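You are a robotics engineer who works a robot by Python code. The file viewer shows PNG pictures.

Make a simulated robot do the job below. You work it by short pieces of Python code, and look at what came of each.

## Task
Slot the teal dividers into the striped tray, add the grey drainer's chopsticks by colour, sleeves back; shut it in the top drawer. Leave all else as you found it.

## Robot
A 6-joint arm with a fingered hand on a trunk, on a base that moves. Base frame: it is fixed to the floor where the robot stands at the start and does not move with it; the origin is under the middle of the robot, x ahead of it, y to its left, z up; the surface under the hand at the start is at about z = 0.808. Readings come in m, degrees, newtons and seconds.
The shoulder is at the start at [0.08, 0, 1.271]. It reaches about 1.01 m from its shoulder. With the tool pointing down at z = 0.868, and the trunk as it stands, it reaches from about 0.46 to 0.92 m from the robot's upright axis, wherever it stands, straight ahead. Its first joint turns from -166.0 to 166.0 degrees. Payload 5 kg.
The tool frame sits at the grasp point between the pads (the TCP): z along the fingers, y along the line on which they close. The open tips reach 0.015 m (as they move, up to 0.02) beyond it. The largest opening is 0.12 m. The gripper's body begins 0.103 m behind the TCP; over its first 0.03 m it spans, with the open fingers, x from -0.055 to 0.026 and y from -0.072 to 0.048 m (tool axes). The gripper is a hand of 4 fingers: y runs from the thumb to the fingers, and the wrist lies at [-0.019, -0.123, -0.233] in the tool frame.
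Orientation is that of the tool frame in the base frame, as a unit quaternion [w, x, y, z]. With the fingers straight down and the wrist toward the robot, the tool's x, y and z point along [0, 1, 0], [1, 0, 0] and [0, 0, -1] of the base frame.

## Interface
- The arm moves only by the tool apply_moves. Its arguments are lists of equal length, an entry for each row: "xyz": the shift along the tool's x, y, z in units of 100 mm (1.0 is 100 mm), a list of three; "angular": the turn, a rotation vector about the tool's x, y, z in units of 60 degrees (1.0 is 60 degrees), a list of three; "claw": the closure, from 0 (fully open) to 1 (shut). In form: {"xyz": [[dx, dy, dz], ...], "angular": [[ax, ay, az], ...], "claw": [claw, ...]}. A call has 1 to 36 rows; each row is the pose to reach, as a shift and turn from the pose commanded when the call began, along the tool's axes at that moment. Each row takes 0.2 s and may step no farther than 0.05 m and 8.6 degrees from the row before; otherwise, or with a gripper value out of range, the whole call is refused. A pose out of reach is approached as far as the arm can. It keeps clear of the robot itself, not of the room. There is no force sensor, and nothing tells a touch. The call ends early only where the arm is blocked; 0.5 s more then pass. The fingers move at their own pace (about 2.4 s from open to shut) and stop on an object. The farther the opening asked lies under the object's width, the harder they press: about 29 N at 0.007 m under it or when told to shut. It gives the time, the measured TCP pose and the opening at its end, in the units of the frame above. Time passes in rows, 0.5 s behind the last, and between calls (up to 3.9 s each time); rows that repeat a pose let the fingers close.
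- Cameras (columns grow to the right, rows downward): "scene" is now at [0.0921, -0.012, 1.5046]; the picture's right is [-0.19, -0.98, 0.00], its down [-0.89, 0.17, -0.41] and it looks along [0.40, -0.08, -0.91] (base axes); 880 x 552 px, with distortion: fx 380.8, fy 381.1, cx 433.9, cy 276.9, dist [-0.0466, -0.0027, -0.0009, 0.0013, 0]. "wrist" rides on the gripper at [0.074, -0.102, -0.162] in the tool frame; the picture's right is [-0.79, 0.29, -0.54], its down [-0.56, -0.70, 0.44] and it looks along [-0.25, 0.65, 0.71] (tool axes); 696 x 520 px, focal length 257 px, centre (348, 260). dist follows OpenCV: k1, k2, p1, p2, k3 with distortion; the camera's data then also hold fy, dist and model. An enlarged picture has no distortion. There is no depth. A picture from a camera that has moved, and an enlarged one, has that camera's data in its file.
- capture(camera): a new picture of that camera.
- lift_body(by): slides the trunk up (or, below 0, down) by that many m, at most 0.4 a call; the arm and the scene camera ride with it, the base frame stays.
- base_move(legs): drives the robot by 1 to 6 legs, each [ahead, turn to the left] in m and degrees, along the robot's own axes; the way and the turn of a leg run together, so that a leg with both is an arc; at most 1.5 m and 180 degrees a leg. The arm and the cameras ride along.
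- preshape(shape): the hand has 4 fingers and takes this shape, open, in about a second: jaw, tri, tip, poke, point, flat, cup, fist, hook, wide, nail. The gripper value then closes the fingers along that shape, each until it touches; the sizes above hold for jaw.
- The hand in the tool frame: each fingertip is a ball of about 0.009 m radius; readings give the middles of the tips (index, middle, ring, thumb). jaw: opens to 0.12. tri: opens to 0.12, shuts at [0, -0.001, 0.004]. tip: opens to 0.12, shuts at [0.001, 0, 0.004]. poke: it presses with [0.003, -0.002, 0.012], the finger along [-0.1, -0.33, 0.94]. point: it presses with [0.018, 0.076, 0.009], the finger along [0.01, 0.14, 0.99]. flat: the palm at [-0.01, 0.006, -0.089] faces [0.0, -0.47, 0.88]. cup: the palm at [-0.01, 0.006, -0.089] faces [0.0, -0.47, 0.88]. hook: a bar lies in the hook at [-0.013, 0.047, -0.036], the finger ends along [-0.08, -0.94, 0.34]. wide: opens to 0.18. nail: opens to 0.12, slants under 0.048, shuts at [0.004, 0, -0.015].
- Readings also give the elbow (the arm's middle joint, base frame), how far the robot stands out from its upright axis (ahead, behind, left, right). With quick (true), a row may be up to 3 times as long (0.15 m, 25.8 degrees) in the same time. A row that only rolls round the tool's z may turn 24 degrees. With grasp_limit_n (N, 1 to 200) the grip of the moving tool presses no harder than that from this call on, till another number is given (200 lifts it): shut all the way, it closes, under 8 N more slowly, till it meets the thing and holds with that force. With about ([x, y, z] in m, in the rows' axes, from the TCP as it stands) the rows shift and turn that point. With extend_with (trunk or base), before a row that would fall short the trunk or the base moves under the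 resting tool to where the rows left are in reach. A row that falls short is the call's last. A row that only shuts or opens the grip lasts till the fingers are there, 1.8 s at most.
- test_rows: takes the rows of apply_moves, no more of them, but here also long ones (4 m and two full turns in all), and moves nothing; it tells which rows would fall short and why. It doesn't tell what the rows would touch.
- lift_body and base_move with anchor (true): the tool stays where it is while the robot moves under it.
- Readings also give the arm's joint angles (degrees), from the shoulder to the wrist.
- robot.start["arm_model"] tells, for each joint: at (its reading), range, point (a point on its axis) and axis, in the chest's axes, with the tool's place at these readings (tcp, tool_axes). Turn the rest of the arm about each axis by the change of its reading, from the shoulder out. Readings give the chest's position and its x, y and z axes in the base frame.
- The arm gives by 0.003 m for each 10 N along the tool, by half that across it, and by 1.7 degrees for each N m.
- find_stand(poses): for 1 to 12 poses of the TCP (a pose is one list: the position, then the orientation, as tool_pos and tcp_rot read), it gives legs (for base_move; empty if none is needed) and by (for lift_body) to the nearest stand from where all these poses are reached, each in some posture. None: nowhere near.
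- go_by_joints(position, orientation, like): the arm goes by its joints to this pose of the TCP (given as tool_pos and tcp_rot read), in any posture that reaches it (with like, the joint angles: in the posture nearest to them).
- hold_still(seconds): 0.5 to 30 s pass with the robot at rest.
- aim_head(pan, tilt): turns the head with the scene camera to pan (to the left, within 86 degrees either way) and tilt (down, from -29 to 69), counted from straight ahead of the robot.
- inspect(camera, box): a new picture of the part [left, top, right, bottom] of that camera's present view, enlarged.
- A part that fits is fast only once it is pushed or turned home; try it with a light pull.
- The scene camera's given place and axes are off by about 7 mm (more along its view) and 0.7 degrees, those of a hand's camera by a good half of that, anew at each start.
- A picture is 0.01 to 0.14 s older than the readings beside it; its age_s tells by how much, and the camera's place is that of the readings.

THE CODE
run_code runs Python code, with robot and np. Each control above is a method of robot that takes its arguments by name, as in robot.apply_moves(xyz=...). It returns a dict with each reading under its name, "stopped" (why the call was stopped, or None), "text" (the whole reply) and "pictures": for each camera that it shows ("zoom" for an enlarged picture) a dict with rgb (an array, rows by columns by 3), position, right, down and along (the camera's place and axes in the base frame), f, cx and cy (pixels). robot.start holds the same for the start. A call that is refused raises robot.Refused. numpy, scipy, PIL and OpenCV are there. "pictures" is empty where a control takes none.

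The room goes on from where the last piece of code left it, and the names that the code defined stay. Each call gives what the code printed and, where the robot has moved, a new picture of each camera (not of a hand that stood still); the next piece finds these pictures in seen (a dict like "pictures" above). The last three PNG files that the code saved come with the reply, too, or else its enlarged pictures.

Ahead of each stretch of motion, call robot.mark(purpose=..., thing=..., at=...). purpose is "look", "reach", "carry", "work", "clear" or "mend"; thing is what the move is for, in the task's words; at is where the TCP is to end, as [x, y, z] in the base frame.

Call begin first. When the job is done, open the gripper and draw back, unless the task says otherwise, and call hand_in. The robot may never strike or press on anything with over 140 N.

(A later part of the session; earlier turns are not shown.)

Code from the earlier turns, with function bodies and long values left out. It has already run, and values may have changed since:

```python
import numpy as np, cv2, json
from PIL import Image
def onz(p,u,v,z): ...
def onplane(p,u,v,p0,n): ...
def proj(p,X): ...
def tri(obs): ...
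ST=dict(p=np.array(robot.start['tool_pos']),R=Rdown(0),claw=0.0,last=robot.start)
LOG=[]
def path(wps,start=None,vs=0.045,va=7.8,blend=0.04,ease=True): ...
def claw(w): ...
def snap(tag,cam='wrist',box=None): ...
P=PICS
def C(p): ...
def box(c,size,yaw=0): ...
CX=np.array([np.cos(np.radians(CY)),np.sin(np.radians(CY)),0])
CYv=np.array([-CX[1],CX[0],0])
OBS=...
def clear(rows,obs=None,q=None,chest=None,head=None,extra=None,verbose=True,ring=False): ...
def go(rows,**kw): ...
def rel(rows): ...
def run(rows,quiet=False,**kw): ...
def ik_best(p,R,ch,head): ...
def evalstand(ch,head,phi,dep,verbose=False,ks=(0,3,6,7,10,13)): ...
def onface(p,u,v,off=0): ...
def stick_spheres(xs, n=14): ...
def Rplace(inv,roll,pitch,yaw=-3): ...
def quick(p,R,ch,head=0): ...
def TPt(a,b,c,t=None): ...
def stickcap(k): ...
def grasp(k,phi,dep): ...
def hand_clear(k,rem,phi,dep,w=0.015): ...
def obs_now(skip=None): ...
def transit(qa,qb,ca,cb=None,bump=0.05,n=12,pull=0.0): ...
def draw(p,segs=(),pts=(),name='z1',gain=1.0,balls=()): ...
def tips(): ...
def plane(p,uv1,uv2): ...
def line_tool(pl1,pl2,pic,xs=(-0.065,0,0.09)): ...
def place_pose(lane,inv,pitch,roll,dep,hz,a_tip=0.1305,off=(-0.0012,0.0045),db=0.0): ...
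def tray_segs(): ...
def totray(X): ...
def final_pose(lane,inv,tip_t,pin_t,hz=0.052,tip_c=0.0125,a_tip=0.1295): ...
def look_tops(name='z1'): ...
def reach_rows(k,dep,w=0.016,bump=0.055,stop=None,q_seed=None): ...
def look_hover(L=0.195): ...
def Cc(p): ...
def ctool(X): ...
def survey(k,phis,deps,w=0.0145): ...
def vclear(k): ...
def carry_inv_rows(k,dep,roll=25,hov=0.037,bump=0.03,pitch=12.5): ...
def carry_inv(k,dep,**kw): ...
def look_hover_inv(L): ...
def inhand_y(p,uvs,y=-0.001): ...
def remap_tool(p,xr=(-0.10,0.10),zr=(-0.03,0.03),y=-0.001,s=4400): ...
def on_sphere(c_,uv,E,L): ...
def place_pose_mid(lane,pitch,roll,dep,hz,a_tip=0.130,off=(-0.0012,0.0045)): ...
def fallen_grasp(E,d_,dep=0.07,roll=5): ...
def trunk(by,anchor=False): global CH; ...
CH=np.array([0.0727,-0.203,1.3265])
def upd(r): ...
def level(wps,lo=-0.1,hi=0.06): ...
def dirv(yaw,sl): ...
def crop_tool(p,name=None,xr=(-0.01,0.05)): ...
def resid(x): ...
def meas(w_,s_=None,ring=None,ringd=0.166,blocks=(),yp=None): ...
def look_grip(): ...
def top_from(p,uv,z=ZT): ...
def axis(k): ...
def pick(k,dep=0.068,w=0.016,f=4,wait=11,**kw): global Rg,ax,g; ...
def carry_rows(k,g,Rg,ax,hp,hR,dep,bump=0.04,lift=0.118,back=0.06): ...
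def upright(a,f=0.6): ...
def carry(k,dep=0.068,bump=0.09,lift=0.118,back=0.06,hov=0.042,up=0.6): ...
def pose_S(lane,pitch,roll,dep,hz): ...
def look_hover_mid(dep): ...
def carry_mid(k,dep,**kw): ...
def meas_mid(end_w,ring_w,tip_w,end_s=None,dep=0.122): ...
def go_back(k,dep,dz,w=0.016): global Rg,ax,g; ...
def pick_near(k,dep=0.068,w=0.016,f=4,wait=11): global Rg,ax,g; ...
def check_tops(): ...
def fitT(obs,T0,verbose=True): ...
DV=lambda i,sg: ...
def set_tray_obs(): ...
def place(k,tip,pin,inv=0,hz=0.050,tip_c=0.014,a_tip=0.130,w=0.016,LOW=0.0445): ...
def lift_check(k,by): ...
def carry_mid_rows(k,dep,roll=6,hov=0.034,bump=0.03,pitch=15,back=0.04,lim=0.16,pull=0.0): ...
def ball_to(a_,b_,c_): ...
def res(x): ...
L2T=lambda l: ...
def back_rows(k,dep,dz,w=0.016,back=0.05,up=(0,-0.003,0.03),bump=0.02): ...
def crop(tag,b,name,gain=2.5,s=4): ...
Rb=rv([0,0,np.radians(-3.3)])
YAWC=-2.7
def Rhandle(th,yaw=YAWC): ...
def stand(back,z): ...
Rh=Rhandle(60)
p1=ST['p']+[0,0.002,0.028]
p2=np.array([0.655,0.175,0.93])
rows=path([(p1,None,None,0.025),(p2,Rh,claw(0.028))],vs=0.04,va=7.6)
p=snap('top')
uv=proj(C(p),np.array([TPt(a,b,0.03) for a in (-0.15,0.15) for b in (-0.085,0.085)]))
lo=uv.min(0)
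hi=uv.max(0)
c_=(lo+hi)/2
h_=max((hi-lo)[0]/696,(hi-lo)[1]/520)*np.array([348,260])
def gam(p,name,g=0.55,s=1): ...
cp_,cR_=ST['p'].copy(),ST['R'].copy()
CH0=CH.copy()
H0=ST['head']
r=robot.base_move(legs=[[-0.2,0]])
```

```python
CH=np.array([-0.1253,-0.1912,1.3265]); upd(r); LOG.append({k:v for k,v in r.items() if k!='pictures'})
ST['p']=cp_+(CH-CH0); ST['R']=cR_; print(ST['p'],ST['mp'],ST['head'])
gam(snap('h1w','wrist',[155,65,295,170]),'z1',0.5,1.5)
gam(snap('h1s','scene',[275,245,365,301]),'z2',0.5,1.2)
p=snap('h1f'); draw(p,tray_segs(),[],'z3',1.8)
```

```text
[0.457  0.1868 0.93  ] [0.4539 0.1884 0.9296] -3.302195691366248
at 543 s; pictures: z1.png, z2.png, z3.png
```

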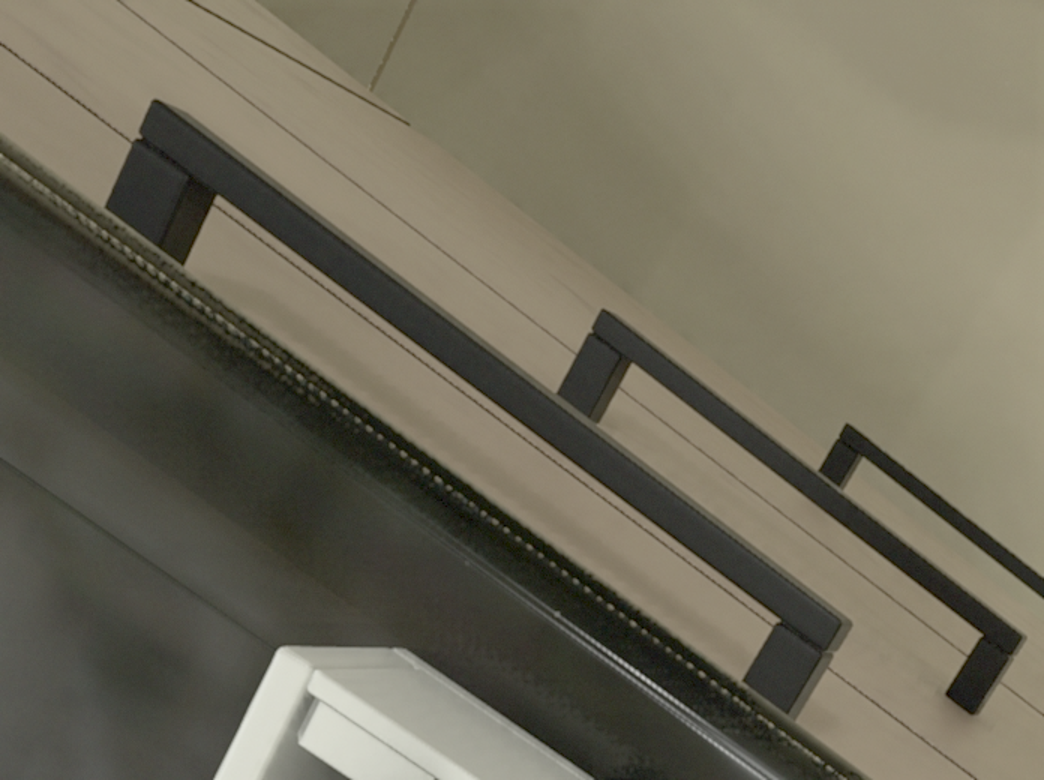

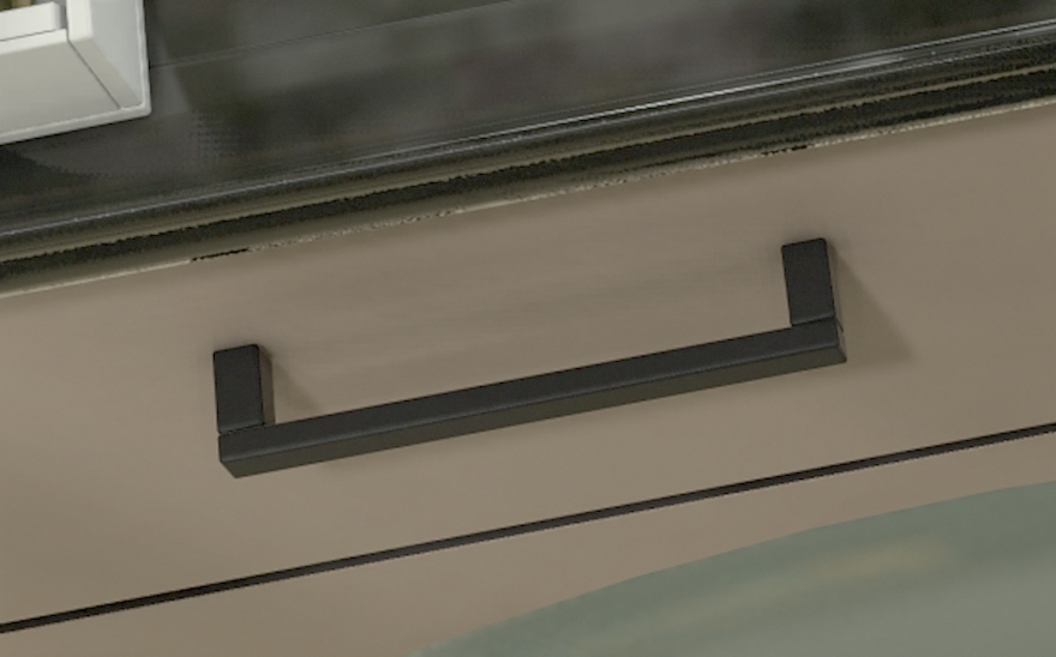

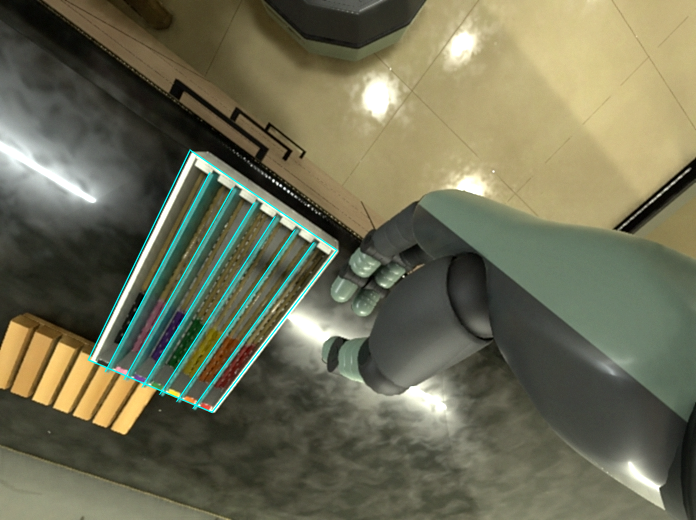

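```python
cw,cs=C(P['h1w']),C(P['h1s'])
cf=lambda X: np.array([X@CX,X@CYv,X[2]])
W1=lambda u,v:(cw,(u+.5)/1.5-.5,(v+.5)/1.5-.5); S1=lambda u,v:(cs,(u+.5)/1.2-.5,(v+.5)/1.2-.5)
HP={}
for n,a_,b_ in (('RF',(155,99),(839,342)),('RR',(138,137),(836,316)),('LF',(843,619),(219,458)),('LR',(826,651),(218,433))):
    X,res=tri([W1(*a_),S1(*b_)]); HP[n]=X; print(n,X.round(4),cf(X).round(4),np.round(res,4))
zt=np.mean([x[2] for x in HP.values()])
for n,uv in (('post L',(213,352)),('post L',(259,344)),('post R',(781,246)),('post R',(825,238)),('RR',(836,316)),('LR',(218,433)),('RF',(839,342)),('LF',(219,458))):
    print(n,cf(onz(*S1(*uv),zt)).round(4))
xf=(cf(onz(*S1(839,342),zt))[0]+cf(onz(*S1(219,458),zt))[0])/2
for uv in ((239,478),(846,361)): print('bottom',cf(onplane(*S1(*uv),CX*xf,CX)).round(4))
xface=cf(onz(*S1(259,344),zt))[0]
for uv in ((500,205),(500,528)): print('face edge',cf(onplane(*S1(*uv),CX*xface,CX)).round(4))
print('counter edge',cf(onz(*W1(400,460),0.795)).round(4), 'tray near',cf(TPt(-0.1445,0,0)).round(4),cf(TPt(0,0,0)).round(4))
# wrist only: bar yaw
a_=onz(*W1(155,99),zt); b_=onz(*W1(843,619),zt); print('yaw',np.degrees(np.arctan2(*(b_-a_)[[1,0]]))-90, np.linalg.norm(b_-a_))
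```

```text
RF [ 0.4067 -0.0981  0.7041] [ 0.4108 -0.0789  0.7041] [0.0007 0.0007]
RR [ 0.4133 -0.0985  0.7037] [ 0.4175 -0.0789  0.7037] [0.0005 0.0005]
LF [0.4115 0.0332 0.7055] [0.4095 0.0526 0.7055] [0.001 0.001]
LR [0.4181 0.0331 0.7042] [0.4161 0.0528 0.7042] [0.0008 0.0008]
post L [0.4361 0.0525 0.7044]
post L [0.436  0.0427 0.7044]
post R [ 0.4368 -0.0693  0.7044]
post R [ 0.4368 -0.0789  0.7044]
RR [ 0.4176 -0.0792  0.7044]
LR [0.4168 0.0524 0.7044]
RF [ 0.4114 -0.0791  0.7044]
LF [0.4109 0.0525 0.7044]
bottom [0.4111 0.0521 0.6928]
bottom [ 0.4111 -0.0787  0.6953]
face edge [ 0.436  -0.0202  0.7455]
face edge [0.436  0.023  0.5911]
counter edge [0.4161 0.0144 0.795 ] tray near [0.4317 0.1075 0.8089] [0.5762 0.1103 0.8089]
yaw -2.0932398198591073 0.13123609567623037
at 543 s; pictures: none, as the robot has not moved
```

```python
print(OBS['counter'])
CP=lambda x,y,z: CX*x+CYv*y+np.array([0,0,z])
def cbox(x0,x1,y0,y1,z0,z1): return box(CP((x0+x1)/2,(y0+y1)/2,(z0+z1)/2),[x1-x0,y1-y0,z1-z0],YAWC)
OBS['counter']=cbox(0.415,1.05,-1.5,1.2,0.772,0.8088)
OBS['face']=cbox(0.4363,1.0,-1.5,1.2,0.0,0.772)
OBS['bar']=cbox(0.4105,0.417,-0.079,0.0526,0.694,0.7044)
OBS['bar2']=cbox(0.4105,0.4363,-0.079,0.0526,0.50,0.53)
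OBS['column']=box(CH*[1,1,0]+Rb@[-0.14,0,0.9],[0.16,0.24,1.6],-3.3)
BAR=CP(0.4137,-0.0132,0.6992)
Rh=Rhandle(70,-2.55)
GH=BAR+CX*0.0033-Rh@[0,-0.0005,0.0043]
pre=GH-Rh[:,2]*0.035
rows=path([(np.array([0.375,0.125,0.895]),Rhandle(58),None),(np.array([0.345,0.03,0.785]),Rhandle(64),None),(pre-Rh[:,2]*0.025+[0,0.004,0.004],Rh,claw(0.024),0.035),(pre,Rh,claw(0.024),0.02)],vs=0.042)
e,b,qs=clear(rows); print(qs[::2].round()); print(robot.test_rows(**rel(rows))['text'])
clear([(GH,Rh,claw(0.024))],q=qs[-1]); clear([(GH,Rh,claw(0.009))],q=qs[-1]); print(GH)
clear([(GH-CX*D,Rh,claw(0.009)) for D in np.linspace(0.02,0.42,21)],q=qs[-1]);
```

```text
('box', array([ 0.7666, -0.0165,  0.405 ]), array([0.35 , 1.5  , 0.405]), array([[ 0.9989,  0.0471,  0.    ],
       [-0.0471,  0.9989, -0.    ],
       [-0.    ,  0.    ,  1.    ]]))
n 12 ikerr 0.0 limit margin 3.3 qend [ -41.   -9.    0.  104.  -22.  -70. -137.] maxstep 7.5 {'counter': (0.0347, 11, 19), 'tray': (0.0405, 1, 0), 'face': (0.036, 11, 18), 'bar': (0.0232, 11, 18), 'column': (0.0493, 9, 'arm0')}
[[ -52.   29.    0.   95.  -19. -108. -137.]
 [ -53.   20.    0.  106.  -18. -112. -137.]
 [ -52.    9.    0.  113.  -19. -106. -136.]
 [ -50.   -2.    0.  114.  -20.  -93. -135.]
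 [ -46.   -9.    0.  110.  -22.  -78. -134.]
 [ -42.  -10.    0.  105.  -22.  -70. -136.]]
every row is in reach
fingertips at the last pose, as now bent (base frame): [[0.371, -0.04, 0.687], [0.372, -0.018, 0.688], [0.317, 0.007, 0.741], [0.385, -0.03, 0.732]]
n 1 ikerr 0.0 limit margin 32.5 qend [ -37.   -6.    0.   98.  -21.  -67. -140.] maxstep 0 {'counter': (0.0206, 0, 21), 'face': (0.0031, 0, 18), 'bar': (0.0057, 0, 0)}
n 1 ikerr 0.0 limit margin 32.5 qend [ -37.   -6.    0.   98.  -21.  -67. -140.] maxstep 0 {'counter': (0.0259, 0, 21), 'face': (0.0056, 0, 18), 'bar': (-0.0013, 0, 0)}
[ 0.4117 -0.0326  0.7002]
n 21 ikerr 0.0 limit margin 5.4 qend [-127.  -18.    0.  109.  -28. -110.  -59.] maxstep 5.6 {'counter': (0.0386, 0, 20), 'face': (0.0256, 0, 18), 'bar': (0.0022, 0, 18), 'column': (-0.0061, 20, 'arm8')}
at 543 s; pictures: scene, wrist
```

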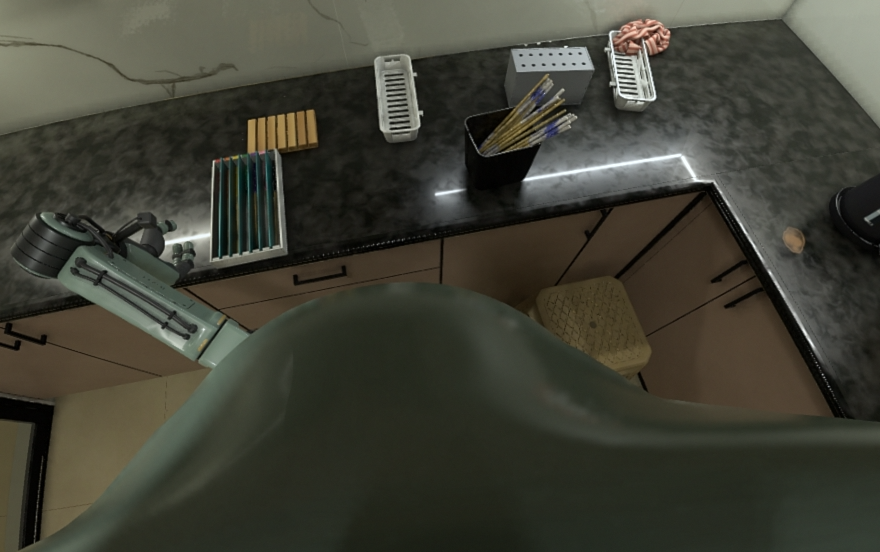

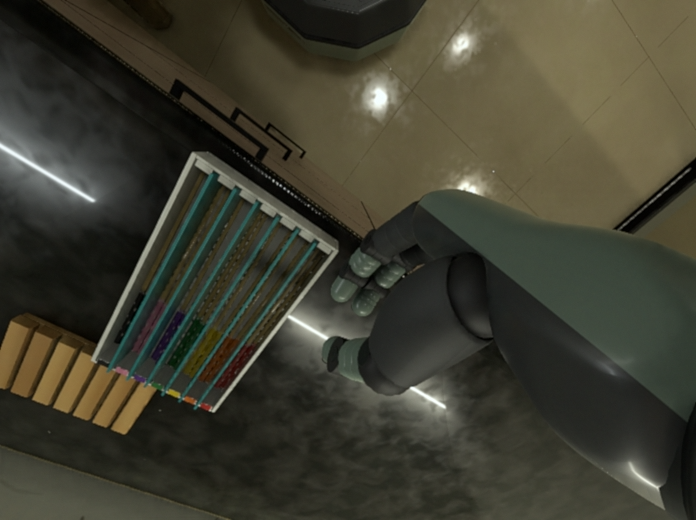

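```python
rows=path([(np.array([0.375,0.125,0.895]),Rhandle(64),None),(np.array([0.345,0.03,0.785]),Rhandle(68),None),(pre-Rh[:,2]*0.025+[0,0.004,0.004],Rh,claw(0.024),0.035),(pre,Rh,claw(0.024),0.02)],vs=0.042)
robot.mark(purpose='reach',thing='handle of the top drawer',at=GH.tolist())
r=go(rows)
def bar_segs(D=0):
    o=[]
    for x,z in ((0.4105,0.7044),(0.417,0.7044),(0.4105,0.694)): o.append((CP(x-D,-0.079,z),CP(x-D,0.0526,z)))
    for y in (-0.079,0.0526): o.append((CP(0.4105-D,y,0.7044),CP(0.4363-D,y,0.7044)))
    return o
p=snap('h2w','wrist',[210,235,440,405]); draw(p,bar_segs(),[],'z1',2.0); gam(p,'z2',0.5,1.5); print(r['fingertips'])
```

```text
n 12 ikerr 0.0 limit margin 6.6 qend [ -41.   -9.    0.  104.  -22.  -70. -137.] maxstep 6.6 {'counter': (0.0347, 11, 19), 'tray': (0.0399, 1, 0), 'face': (0.036, 11, 18), 'bar': (0.0232, 11, 18), 'column': (0.0489, 9, 'arm0')}
t 545.8 pos [0.3741, -0.0292, 0.7097] dpos mm [-4.8  2.  -2.5] drot [ 0.03  0.23 -0.31] w 0.0239 q [-41.8, -9.1, 0.0, 103.4, -22.5, -70.0, -135.3] chest [-0.1274, -0.1937, 1.327] stop None
[[0.0104, 0.022, 0.0057], [-0.0109, 0.0204, 0.0053], [-0.0332, -0.0081, -0.0643], [0.0004, -0.0215, 0.0028]]
at 546 s; pictures: scene, wrist, z1.png, z2.png
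```

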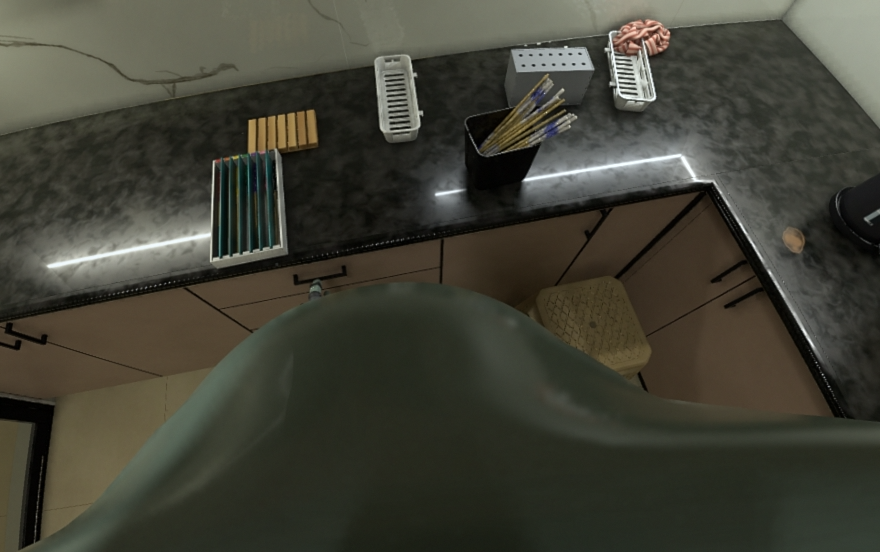

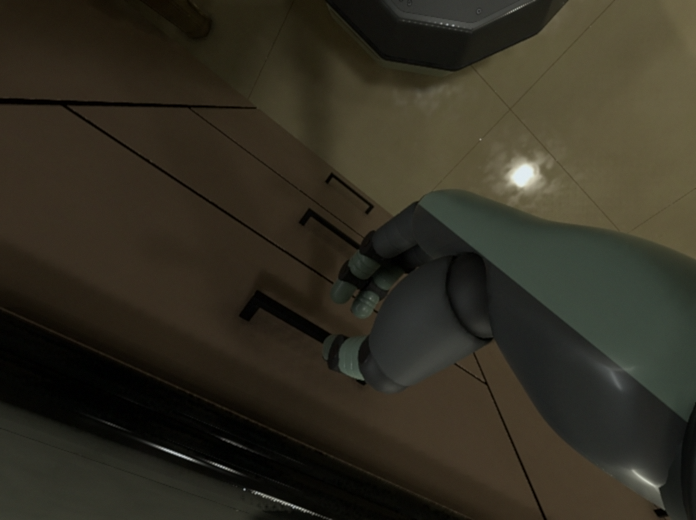

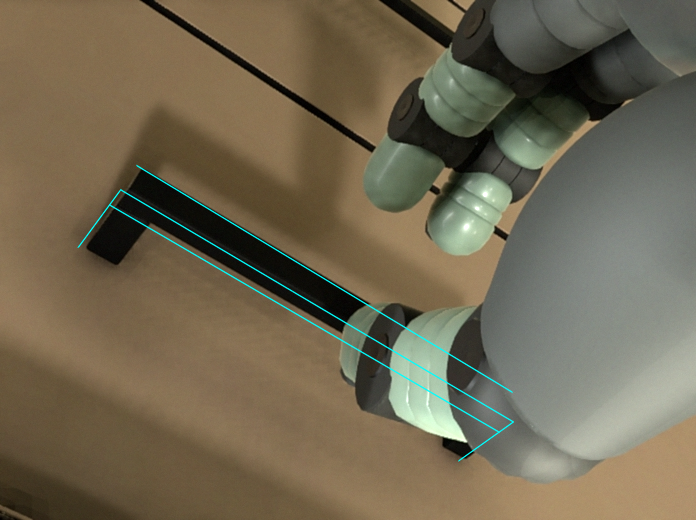

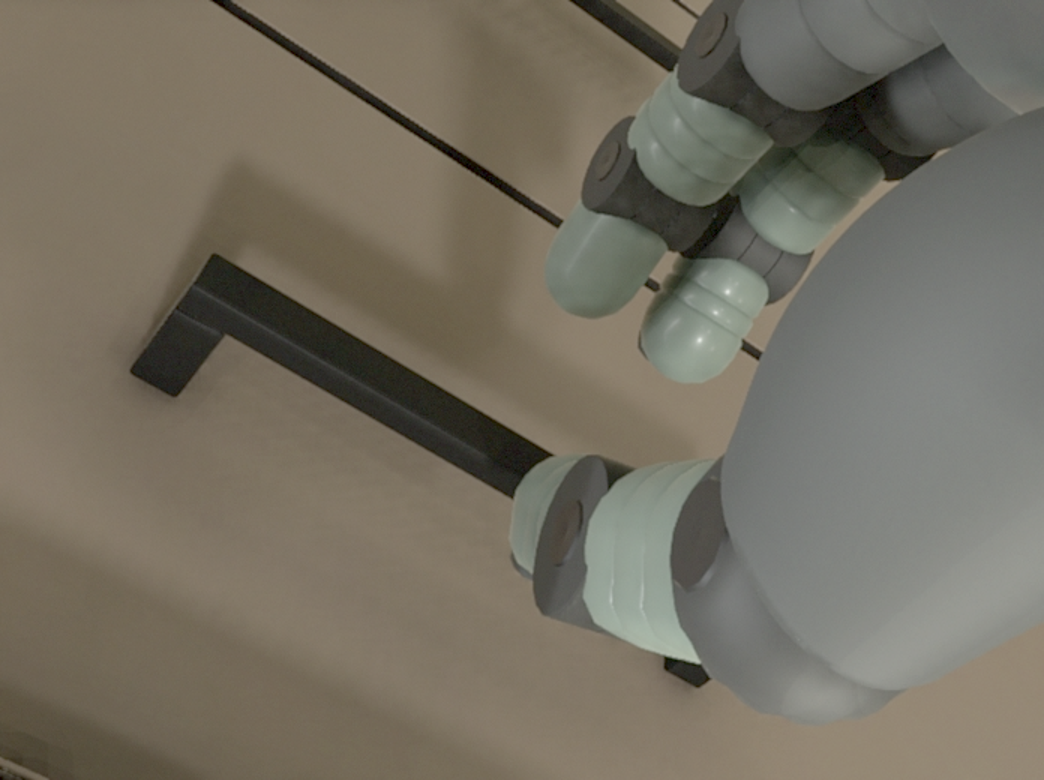

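```python
c2=C(P['h2w']); W2=lambda u,v:(c2,(u+.5)/1.5-.5,(v+.5)/1.5-.5)
for n,a_,b_,s_ in (('RF',(155,99),(194,286),(839,342)),('RR',(138,137),(177,308),(836,316))):
    X,res=tri([W1(*a_),W2(*b_)]); print(n,cf(X).round(4),np.round(res,4))
print('RF on x plane',cf(onplane(*W2(194,286),CX*0.4105,CX)).round(4),'bottom',cf(onplane(*W2(215,253),CX*0.4105,CX)).round(4),'post',cf(onz(*W2(130,371),0.7044)).round(4),cf(onz(*W2(702,687),0.7044)).round(4))
print('bar rear edge',cf(onz(*W2(226,334),0.7044)).round(4),cf(onz(*W2(510,496),0.7044)).round(4))
p=snap('h2s','scene',[285,255,355,305]); f=ST['last']['fingertips']
draw(p,bar_segs(),[],'z1',2.0,balls=[(ST['mp']+ST['mR']@np.array(x),0.009) for x in f])
# drawer direction from the long gap line in the wrist view
pf=snap('h2f'); cq=C(pf)
print([cf(onz(cq,u,v,0.591)).round(4) for u,v in ((66,104),(200,197),(484,381))])
```

```text
RF [ 0.4098 -0.0775  0.7046] [0.0007 0.0007]
RR [ 0.4166 -0.0776  0.7042] [0.0007 0.0007]
RF on x plane [ 0.4105 -0.077   0.7032] bottom [ 0.4105 -0.077   0.6938] post [ 0.4347 -0.0771  0.7044] [0.4332 0.054  0.7044]
bar rear edge [ 0.4151 -0.0678  0.7044] [ 0.4142 -0.0079  0.7044]
[array([ 0.4311, -0.318 ,  0.591 ]), array([ 0.4348, -0.1803,  0.591 ]), array([0.4275, 0.2831, 0.591 ])]
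at 546 s; pictures: z1.png
```

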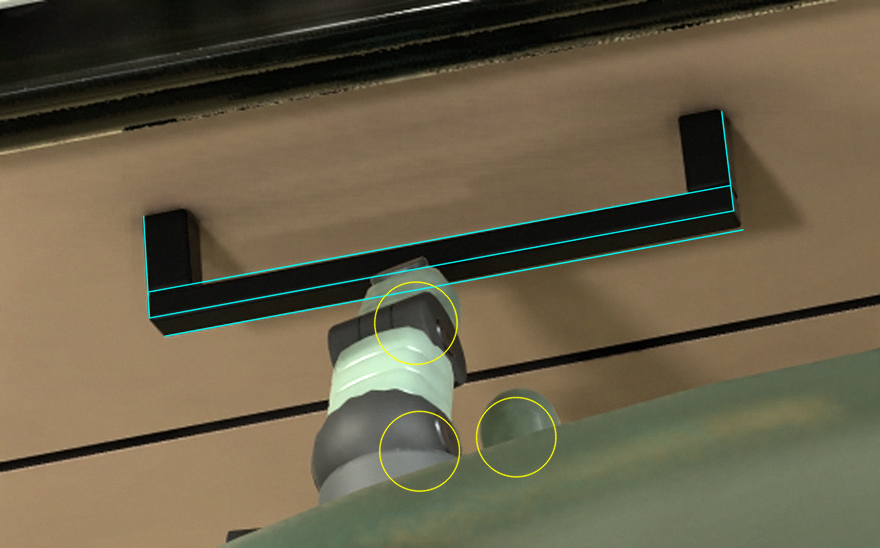

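```python
CH=np.array([-0.127,-0.192,1.3265]); upd(ST['last']); ST['p']=ST['mp'].copy()
BAR=CP(0.4117,-0.012,0.6990)
GH=BAR+CX*0.002-Rh@[0,0.0,0.0043]
rows=path([(GH,Rh,claw(0.0205),0.014)])
e,b,qs=clear(rows)
r=run(rows+[(GH,Rh,claw(0.0205))],grasp_limit_n=18)
p=snap('h3s','scene',[285,250,355,300]); draw(p,[],[],'z1',2.0)
r=run([(GH,Rh,1.0)]*7); print(r['fingertips'])
p=snap('h4s','scene',[285,250,355,300]); draw(p,[],[],'z2',2.0)
p=snap('h4w','wrist',[250,250,410,370]); gam(p,'z3',0.5)
```

```text
n 5 ikerr 0.0 limit margin 32.9 qend [ -38.   -6.    0.   98.  -21.  -67. -139.] maxstep 1.8 {'counter': (0.0238, 4, 20), 'face': (0.0068, 4, 18), 'bar': (0.0036, 4, 18)}
t 547.1 pos [0.4096, -0.0311, 0.7014] dpos mm [1.  0.2 0.9] drot [ 0.01  0.21 -0.42] w 0.0219 q [-37.9, -5.3, 0.0, 98.3, -21.0, -67.4, -138.7] chest [-0.1273, -0.1937, 1.327] stop None
t 549.5 pos [0.4092, -0.0312, 0.7012] dpos mm [0.6 0.1 0.7] drot [ 0.01  0.21 -0.42] w 0.0054 q [-37.9, -5.4, 0.0, 98.2, -21.0, -67.2, -138.6] chest [-0.127, -0.1936, 1.327] stop None
[[0.0119, 0.0112, 0.0051], [-0.011, 0.011, 0.0043], [-0.0325, -0.0052, -0.0768], [0.0007, -0.013, 0.0033]]
at 550 s; pictures: scene, wrist, z1.png, z2.png, z3.png
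```

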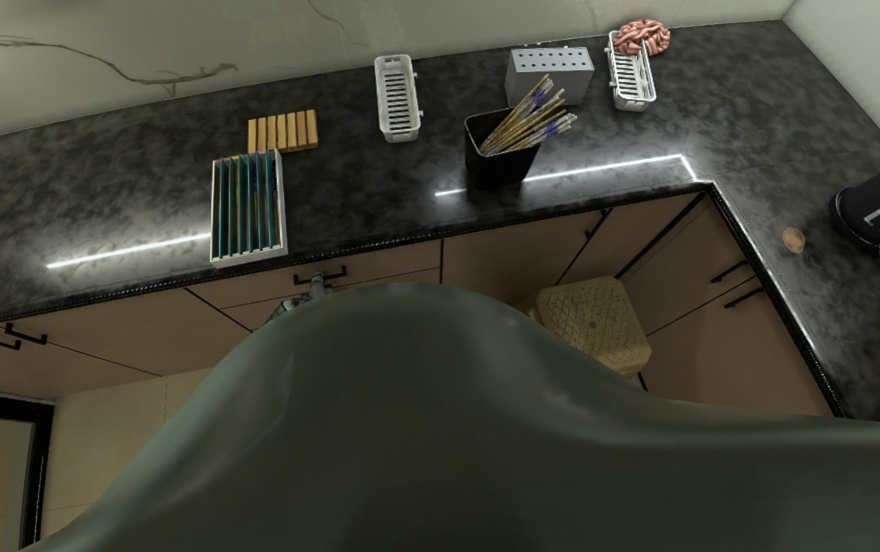

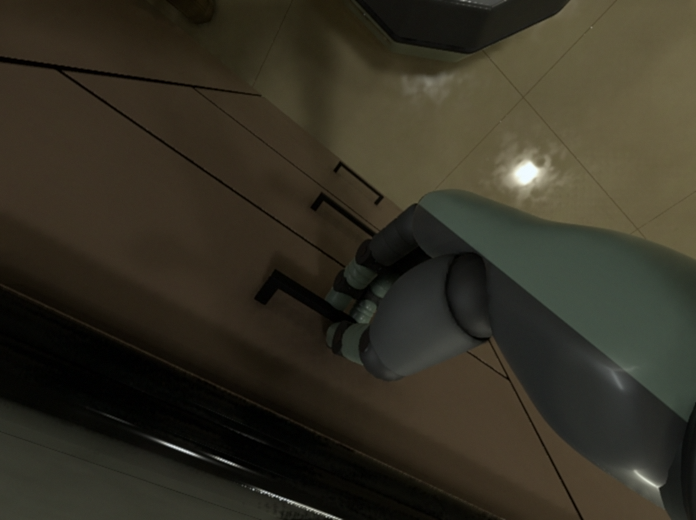

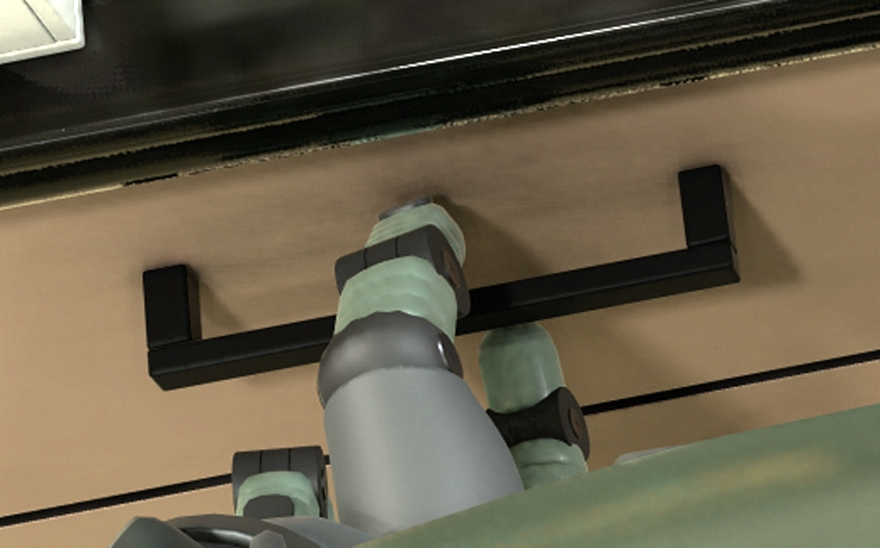

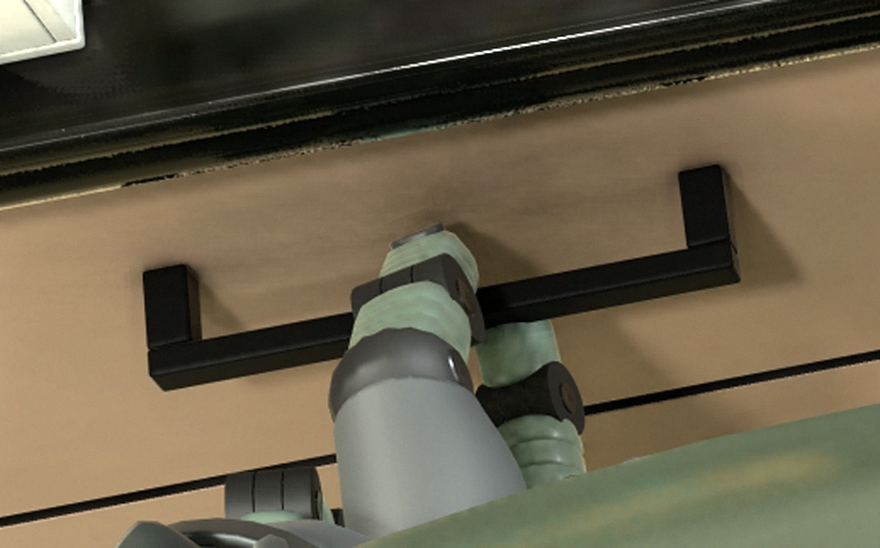

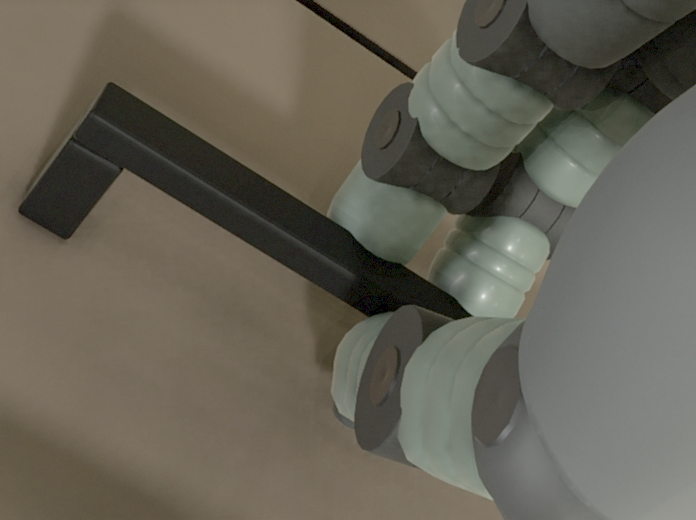

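```python
DX=np.array([np.cos(np.radians(-2.3)),np.sin(np.radians(-2.3)),0]); DY=np.array([-DX[1],DX[0],0])
robot.mark(purpose='work',thing='top drawer (pull it open)',at=(GH-DX*0.36).tolist())
rows=path([(GH-DX*0.02,Rh,1.0,0.01),(GH-DX*0.24,Rh,1.0,0.024)])
print(len(rows),robot.test_rows(**rel(rows))['text'].split('\n')[0])
r=run(rows); print(r['fingertips'])
p=snap('d1'); gam(p,'z1',0.55,1.5); p=snap('d1s','scene',[150,200,500,420]); gam(p,'z2',0.55)
```

```text
14 every row is in reach
t 552.8 pos [0.1685, -0.0207, 0.7021] dpos mm [-0.3  1.   1.6] drot [-0.02  0.1  -0.53] w 0.0001 q [-82.0, -24.0, 0.0, 113.4, -32.6, -85.0, -96.6] chest [-0.1275, -0.1938, 1.327] stop None
[[0.0108, 0.0036, 0.0054], [-0.0129, 0.0031, 0.0037], [-0.0325, -0.0052, -0.0768], [0.001, -0.0043, 0.0016]]
at 553 s; pictures: scene, wrist, z1.png, z2.png
```

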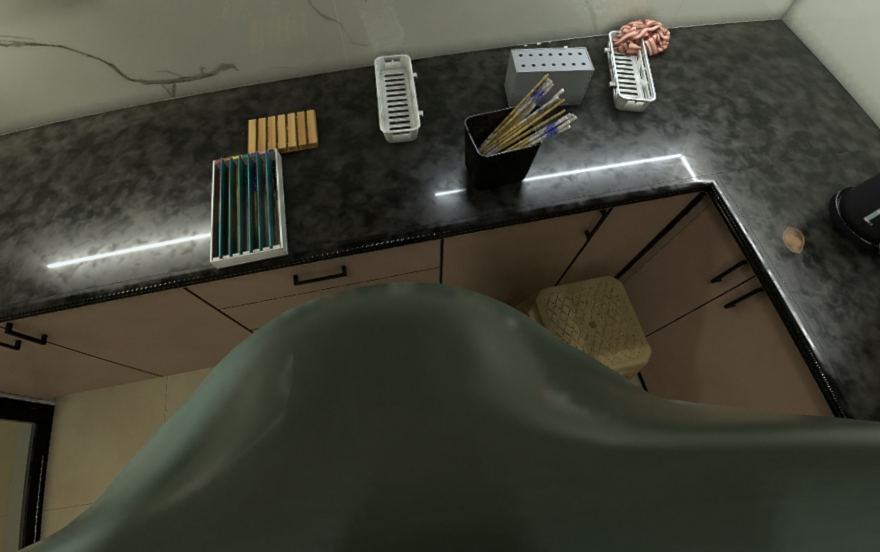

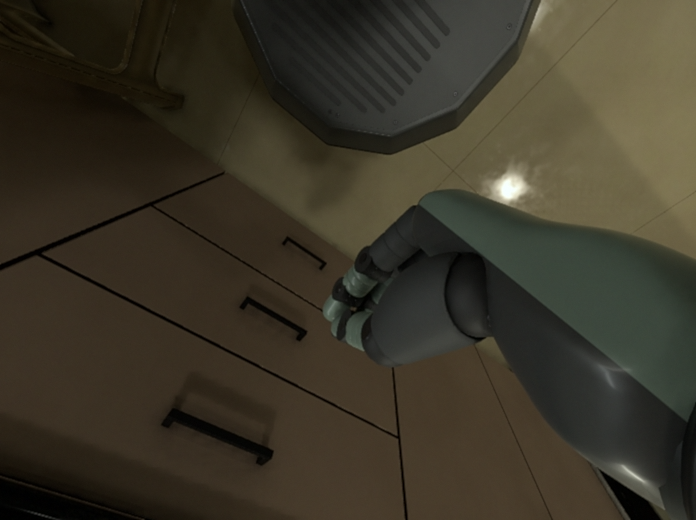

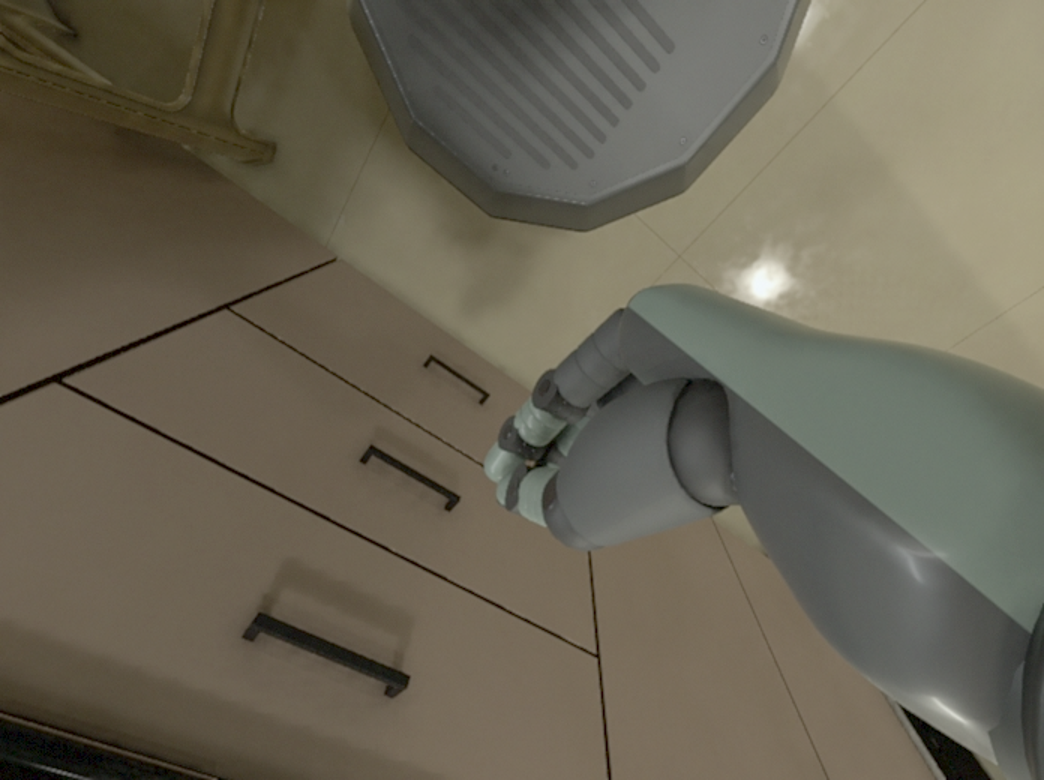

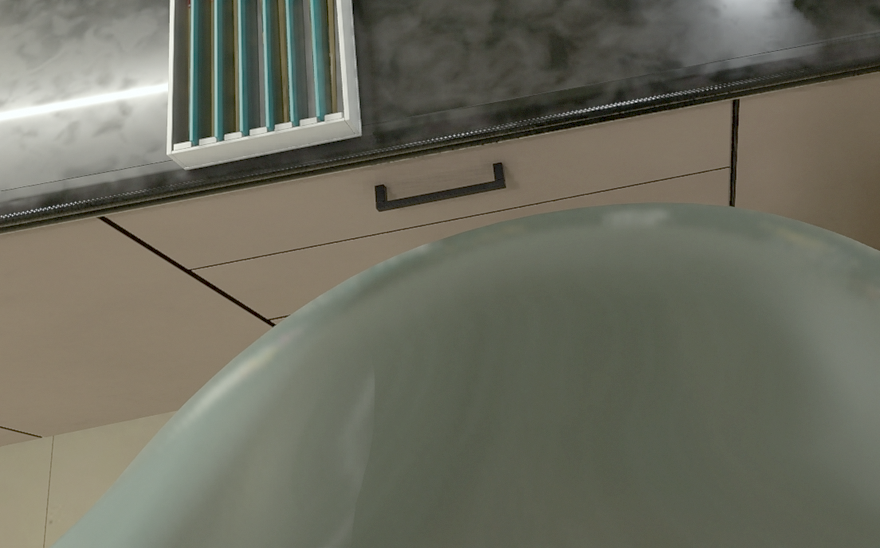

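```python
p=snap('h5s','scene',[285,250,355,300]); draw(p,bar_segs(),[],'z1',2.0)
p=snap('d1a','wrist',[0,230,250,480]); gam(p,'z2',0.45,1.4)
p=snap('d1b','wrist',[200,330,470,520]); gam(p,'z3',0.45,1.4)
print(LOG[-1]['text'])
```

```text
time: 552.8
tool_pos: [0.1685, -0.0207, 0.7021]
tcp_rot: [0.394, -0.564, 0.595, -0.416]
gripper_width: 0.0001
shape: tri
fingertips: [[0.0108, 0.0036, 0.0054], [-0.0129, 0.0031, 0.0037], [-0.0325, -0.0052, -0.0768], [0.001, -0.0043, 0.0016]]
joint angles: [-82.0, -24.0, 0.0, 113.4, -32.6, -85.0, -96.6]
elbow: [-0.0732, -0.3244, 0.9403]
joints allow a turn about the tool's z of: [180.0, -60.0]
trunk travel left (down, up): [-0.607, 0.233]
robot x, y, heading: [-0.1336, -0.1908, -3.3]
stands out: [0.305, 0.296, 0.338, 0.338]
chest position: [-0.1275, -0.1938, 1.327]
chest axes: [[0.9984, -0.0572, 0.0], [0.0572, 0.9984, 0.0001], [0.0, 0.0, 1.0]]
head pan, tilt: [-11.1, 65.7]
at 553 s; pictures: z1.png, z2.png, z3.png
```

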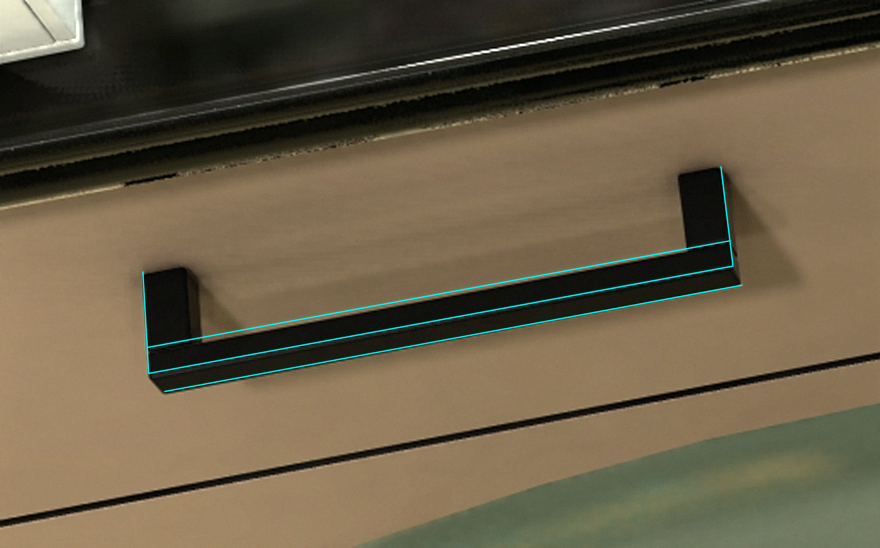

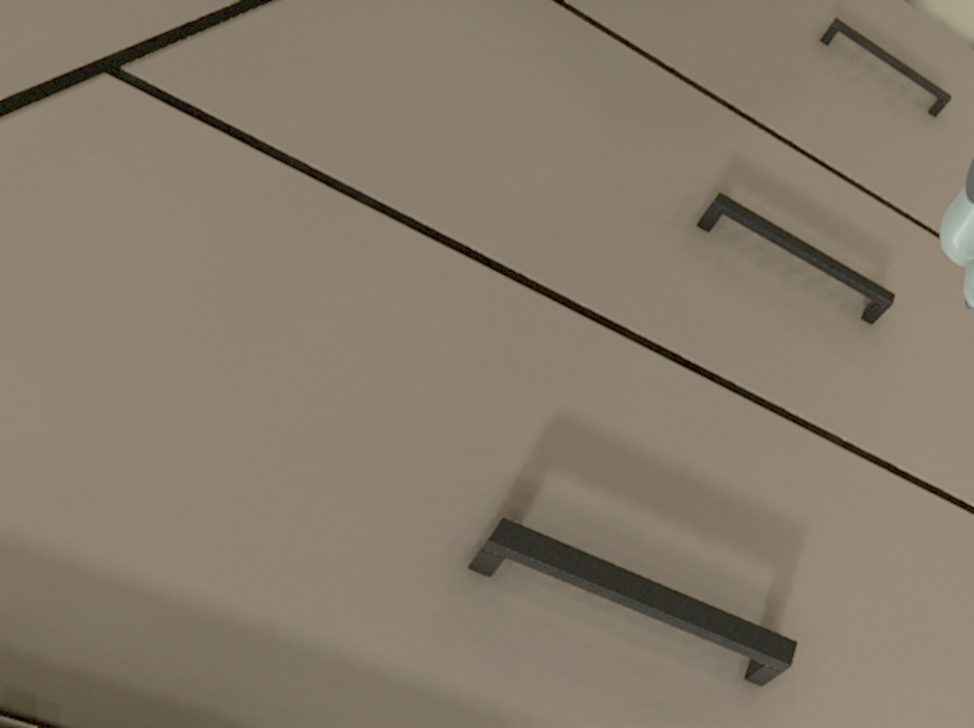

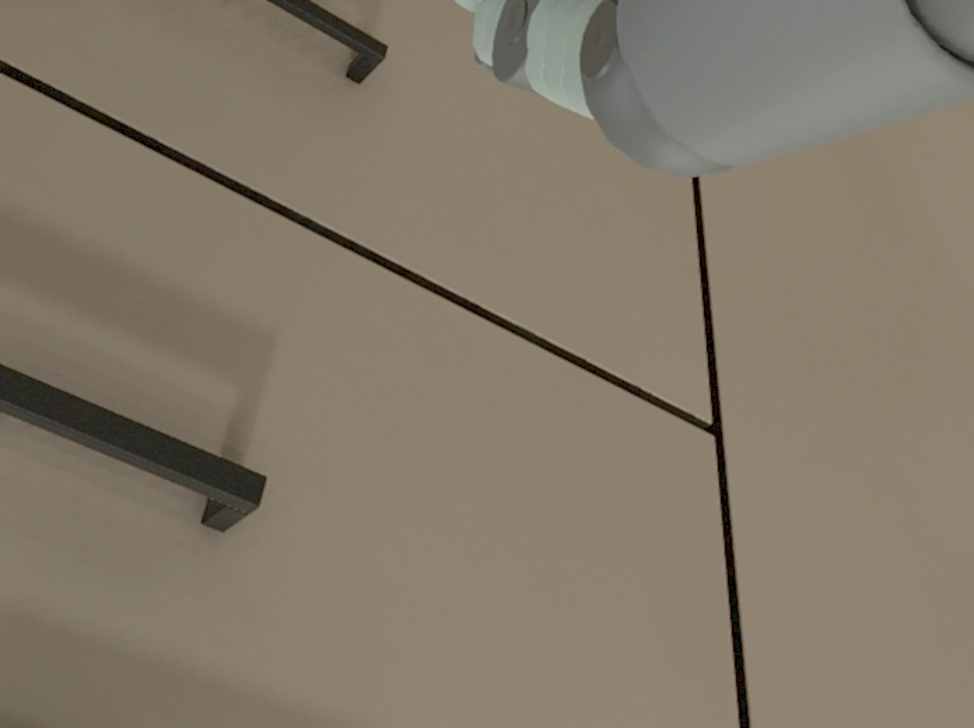

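```python
robot.mark(purpose='mend',thing='handle of the top drawer (pinch slipped; hook it instead)',at=[0.42,-0.03,0.73])
r=robot.preshape(shape='hook'); upd(r); ST['claw']=0.0; print(r['text'])
p=snap('k1'); draw(p,[],[],'z1',2.0,balls=[(ST['mp']+ST['mR']@np.array(x),0.009) for x in r['fingertips']])
gam(snap('k1z','wrist',[250,150,490,330]),'z2',0.5,1.4)
```

```text
time: 554.4
tool_pos: [0.1686, -0.0205, 0.702]
tcp_rot: [0.394, -0.564, 0.595, -0.416]
gripper_width: 0.0399
shape: hook
fingertips: [[0.011, 0.0415, -0.0181], [-0.0135, 0.0466, -0.0111], [-0.0373, 0.0401, -0.0165], [0.0598, 0.0577, -0.051]]
joint angles: [-82.0, -24.0, 0.0, 113.4, -32.5, -85.0, -96.7]
elbow: [-0.0732, -0.3244, 0.9403]
trunk travel left (down, up): [-0.607, 0.233]
robot x, y, heading: [-0.1336, -0.1908, -3.3]
stands out: [0.296, 0.296, 0.338, 0.338]
chest position: [-0.1274, -0.1937, 1.327]
chest axes: [[0.9984, -0.0572, 0.0], [0.0572, 0.9984, 0.0], [0.0, 0.0, 1.0]]
head pan, tilt: [-11.1, 65.7]
at 554 s; pictures: scene, wrist, z1.png, z2.png
```

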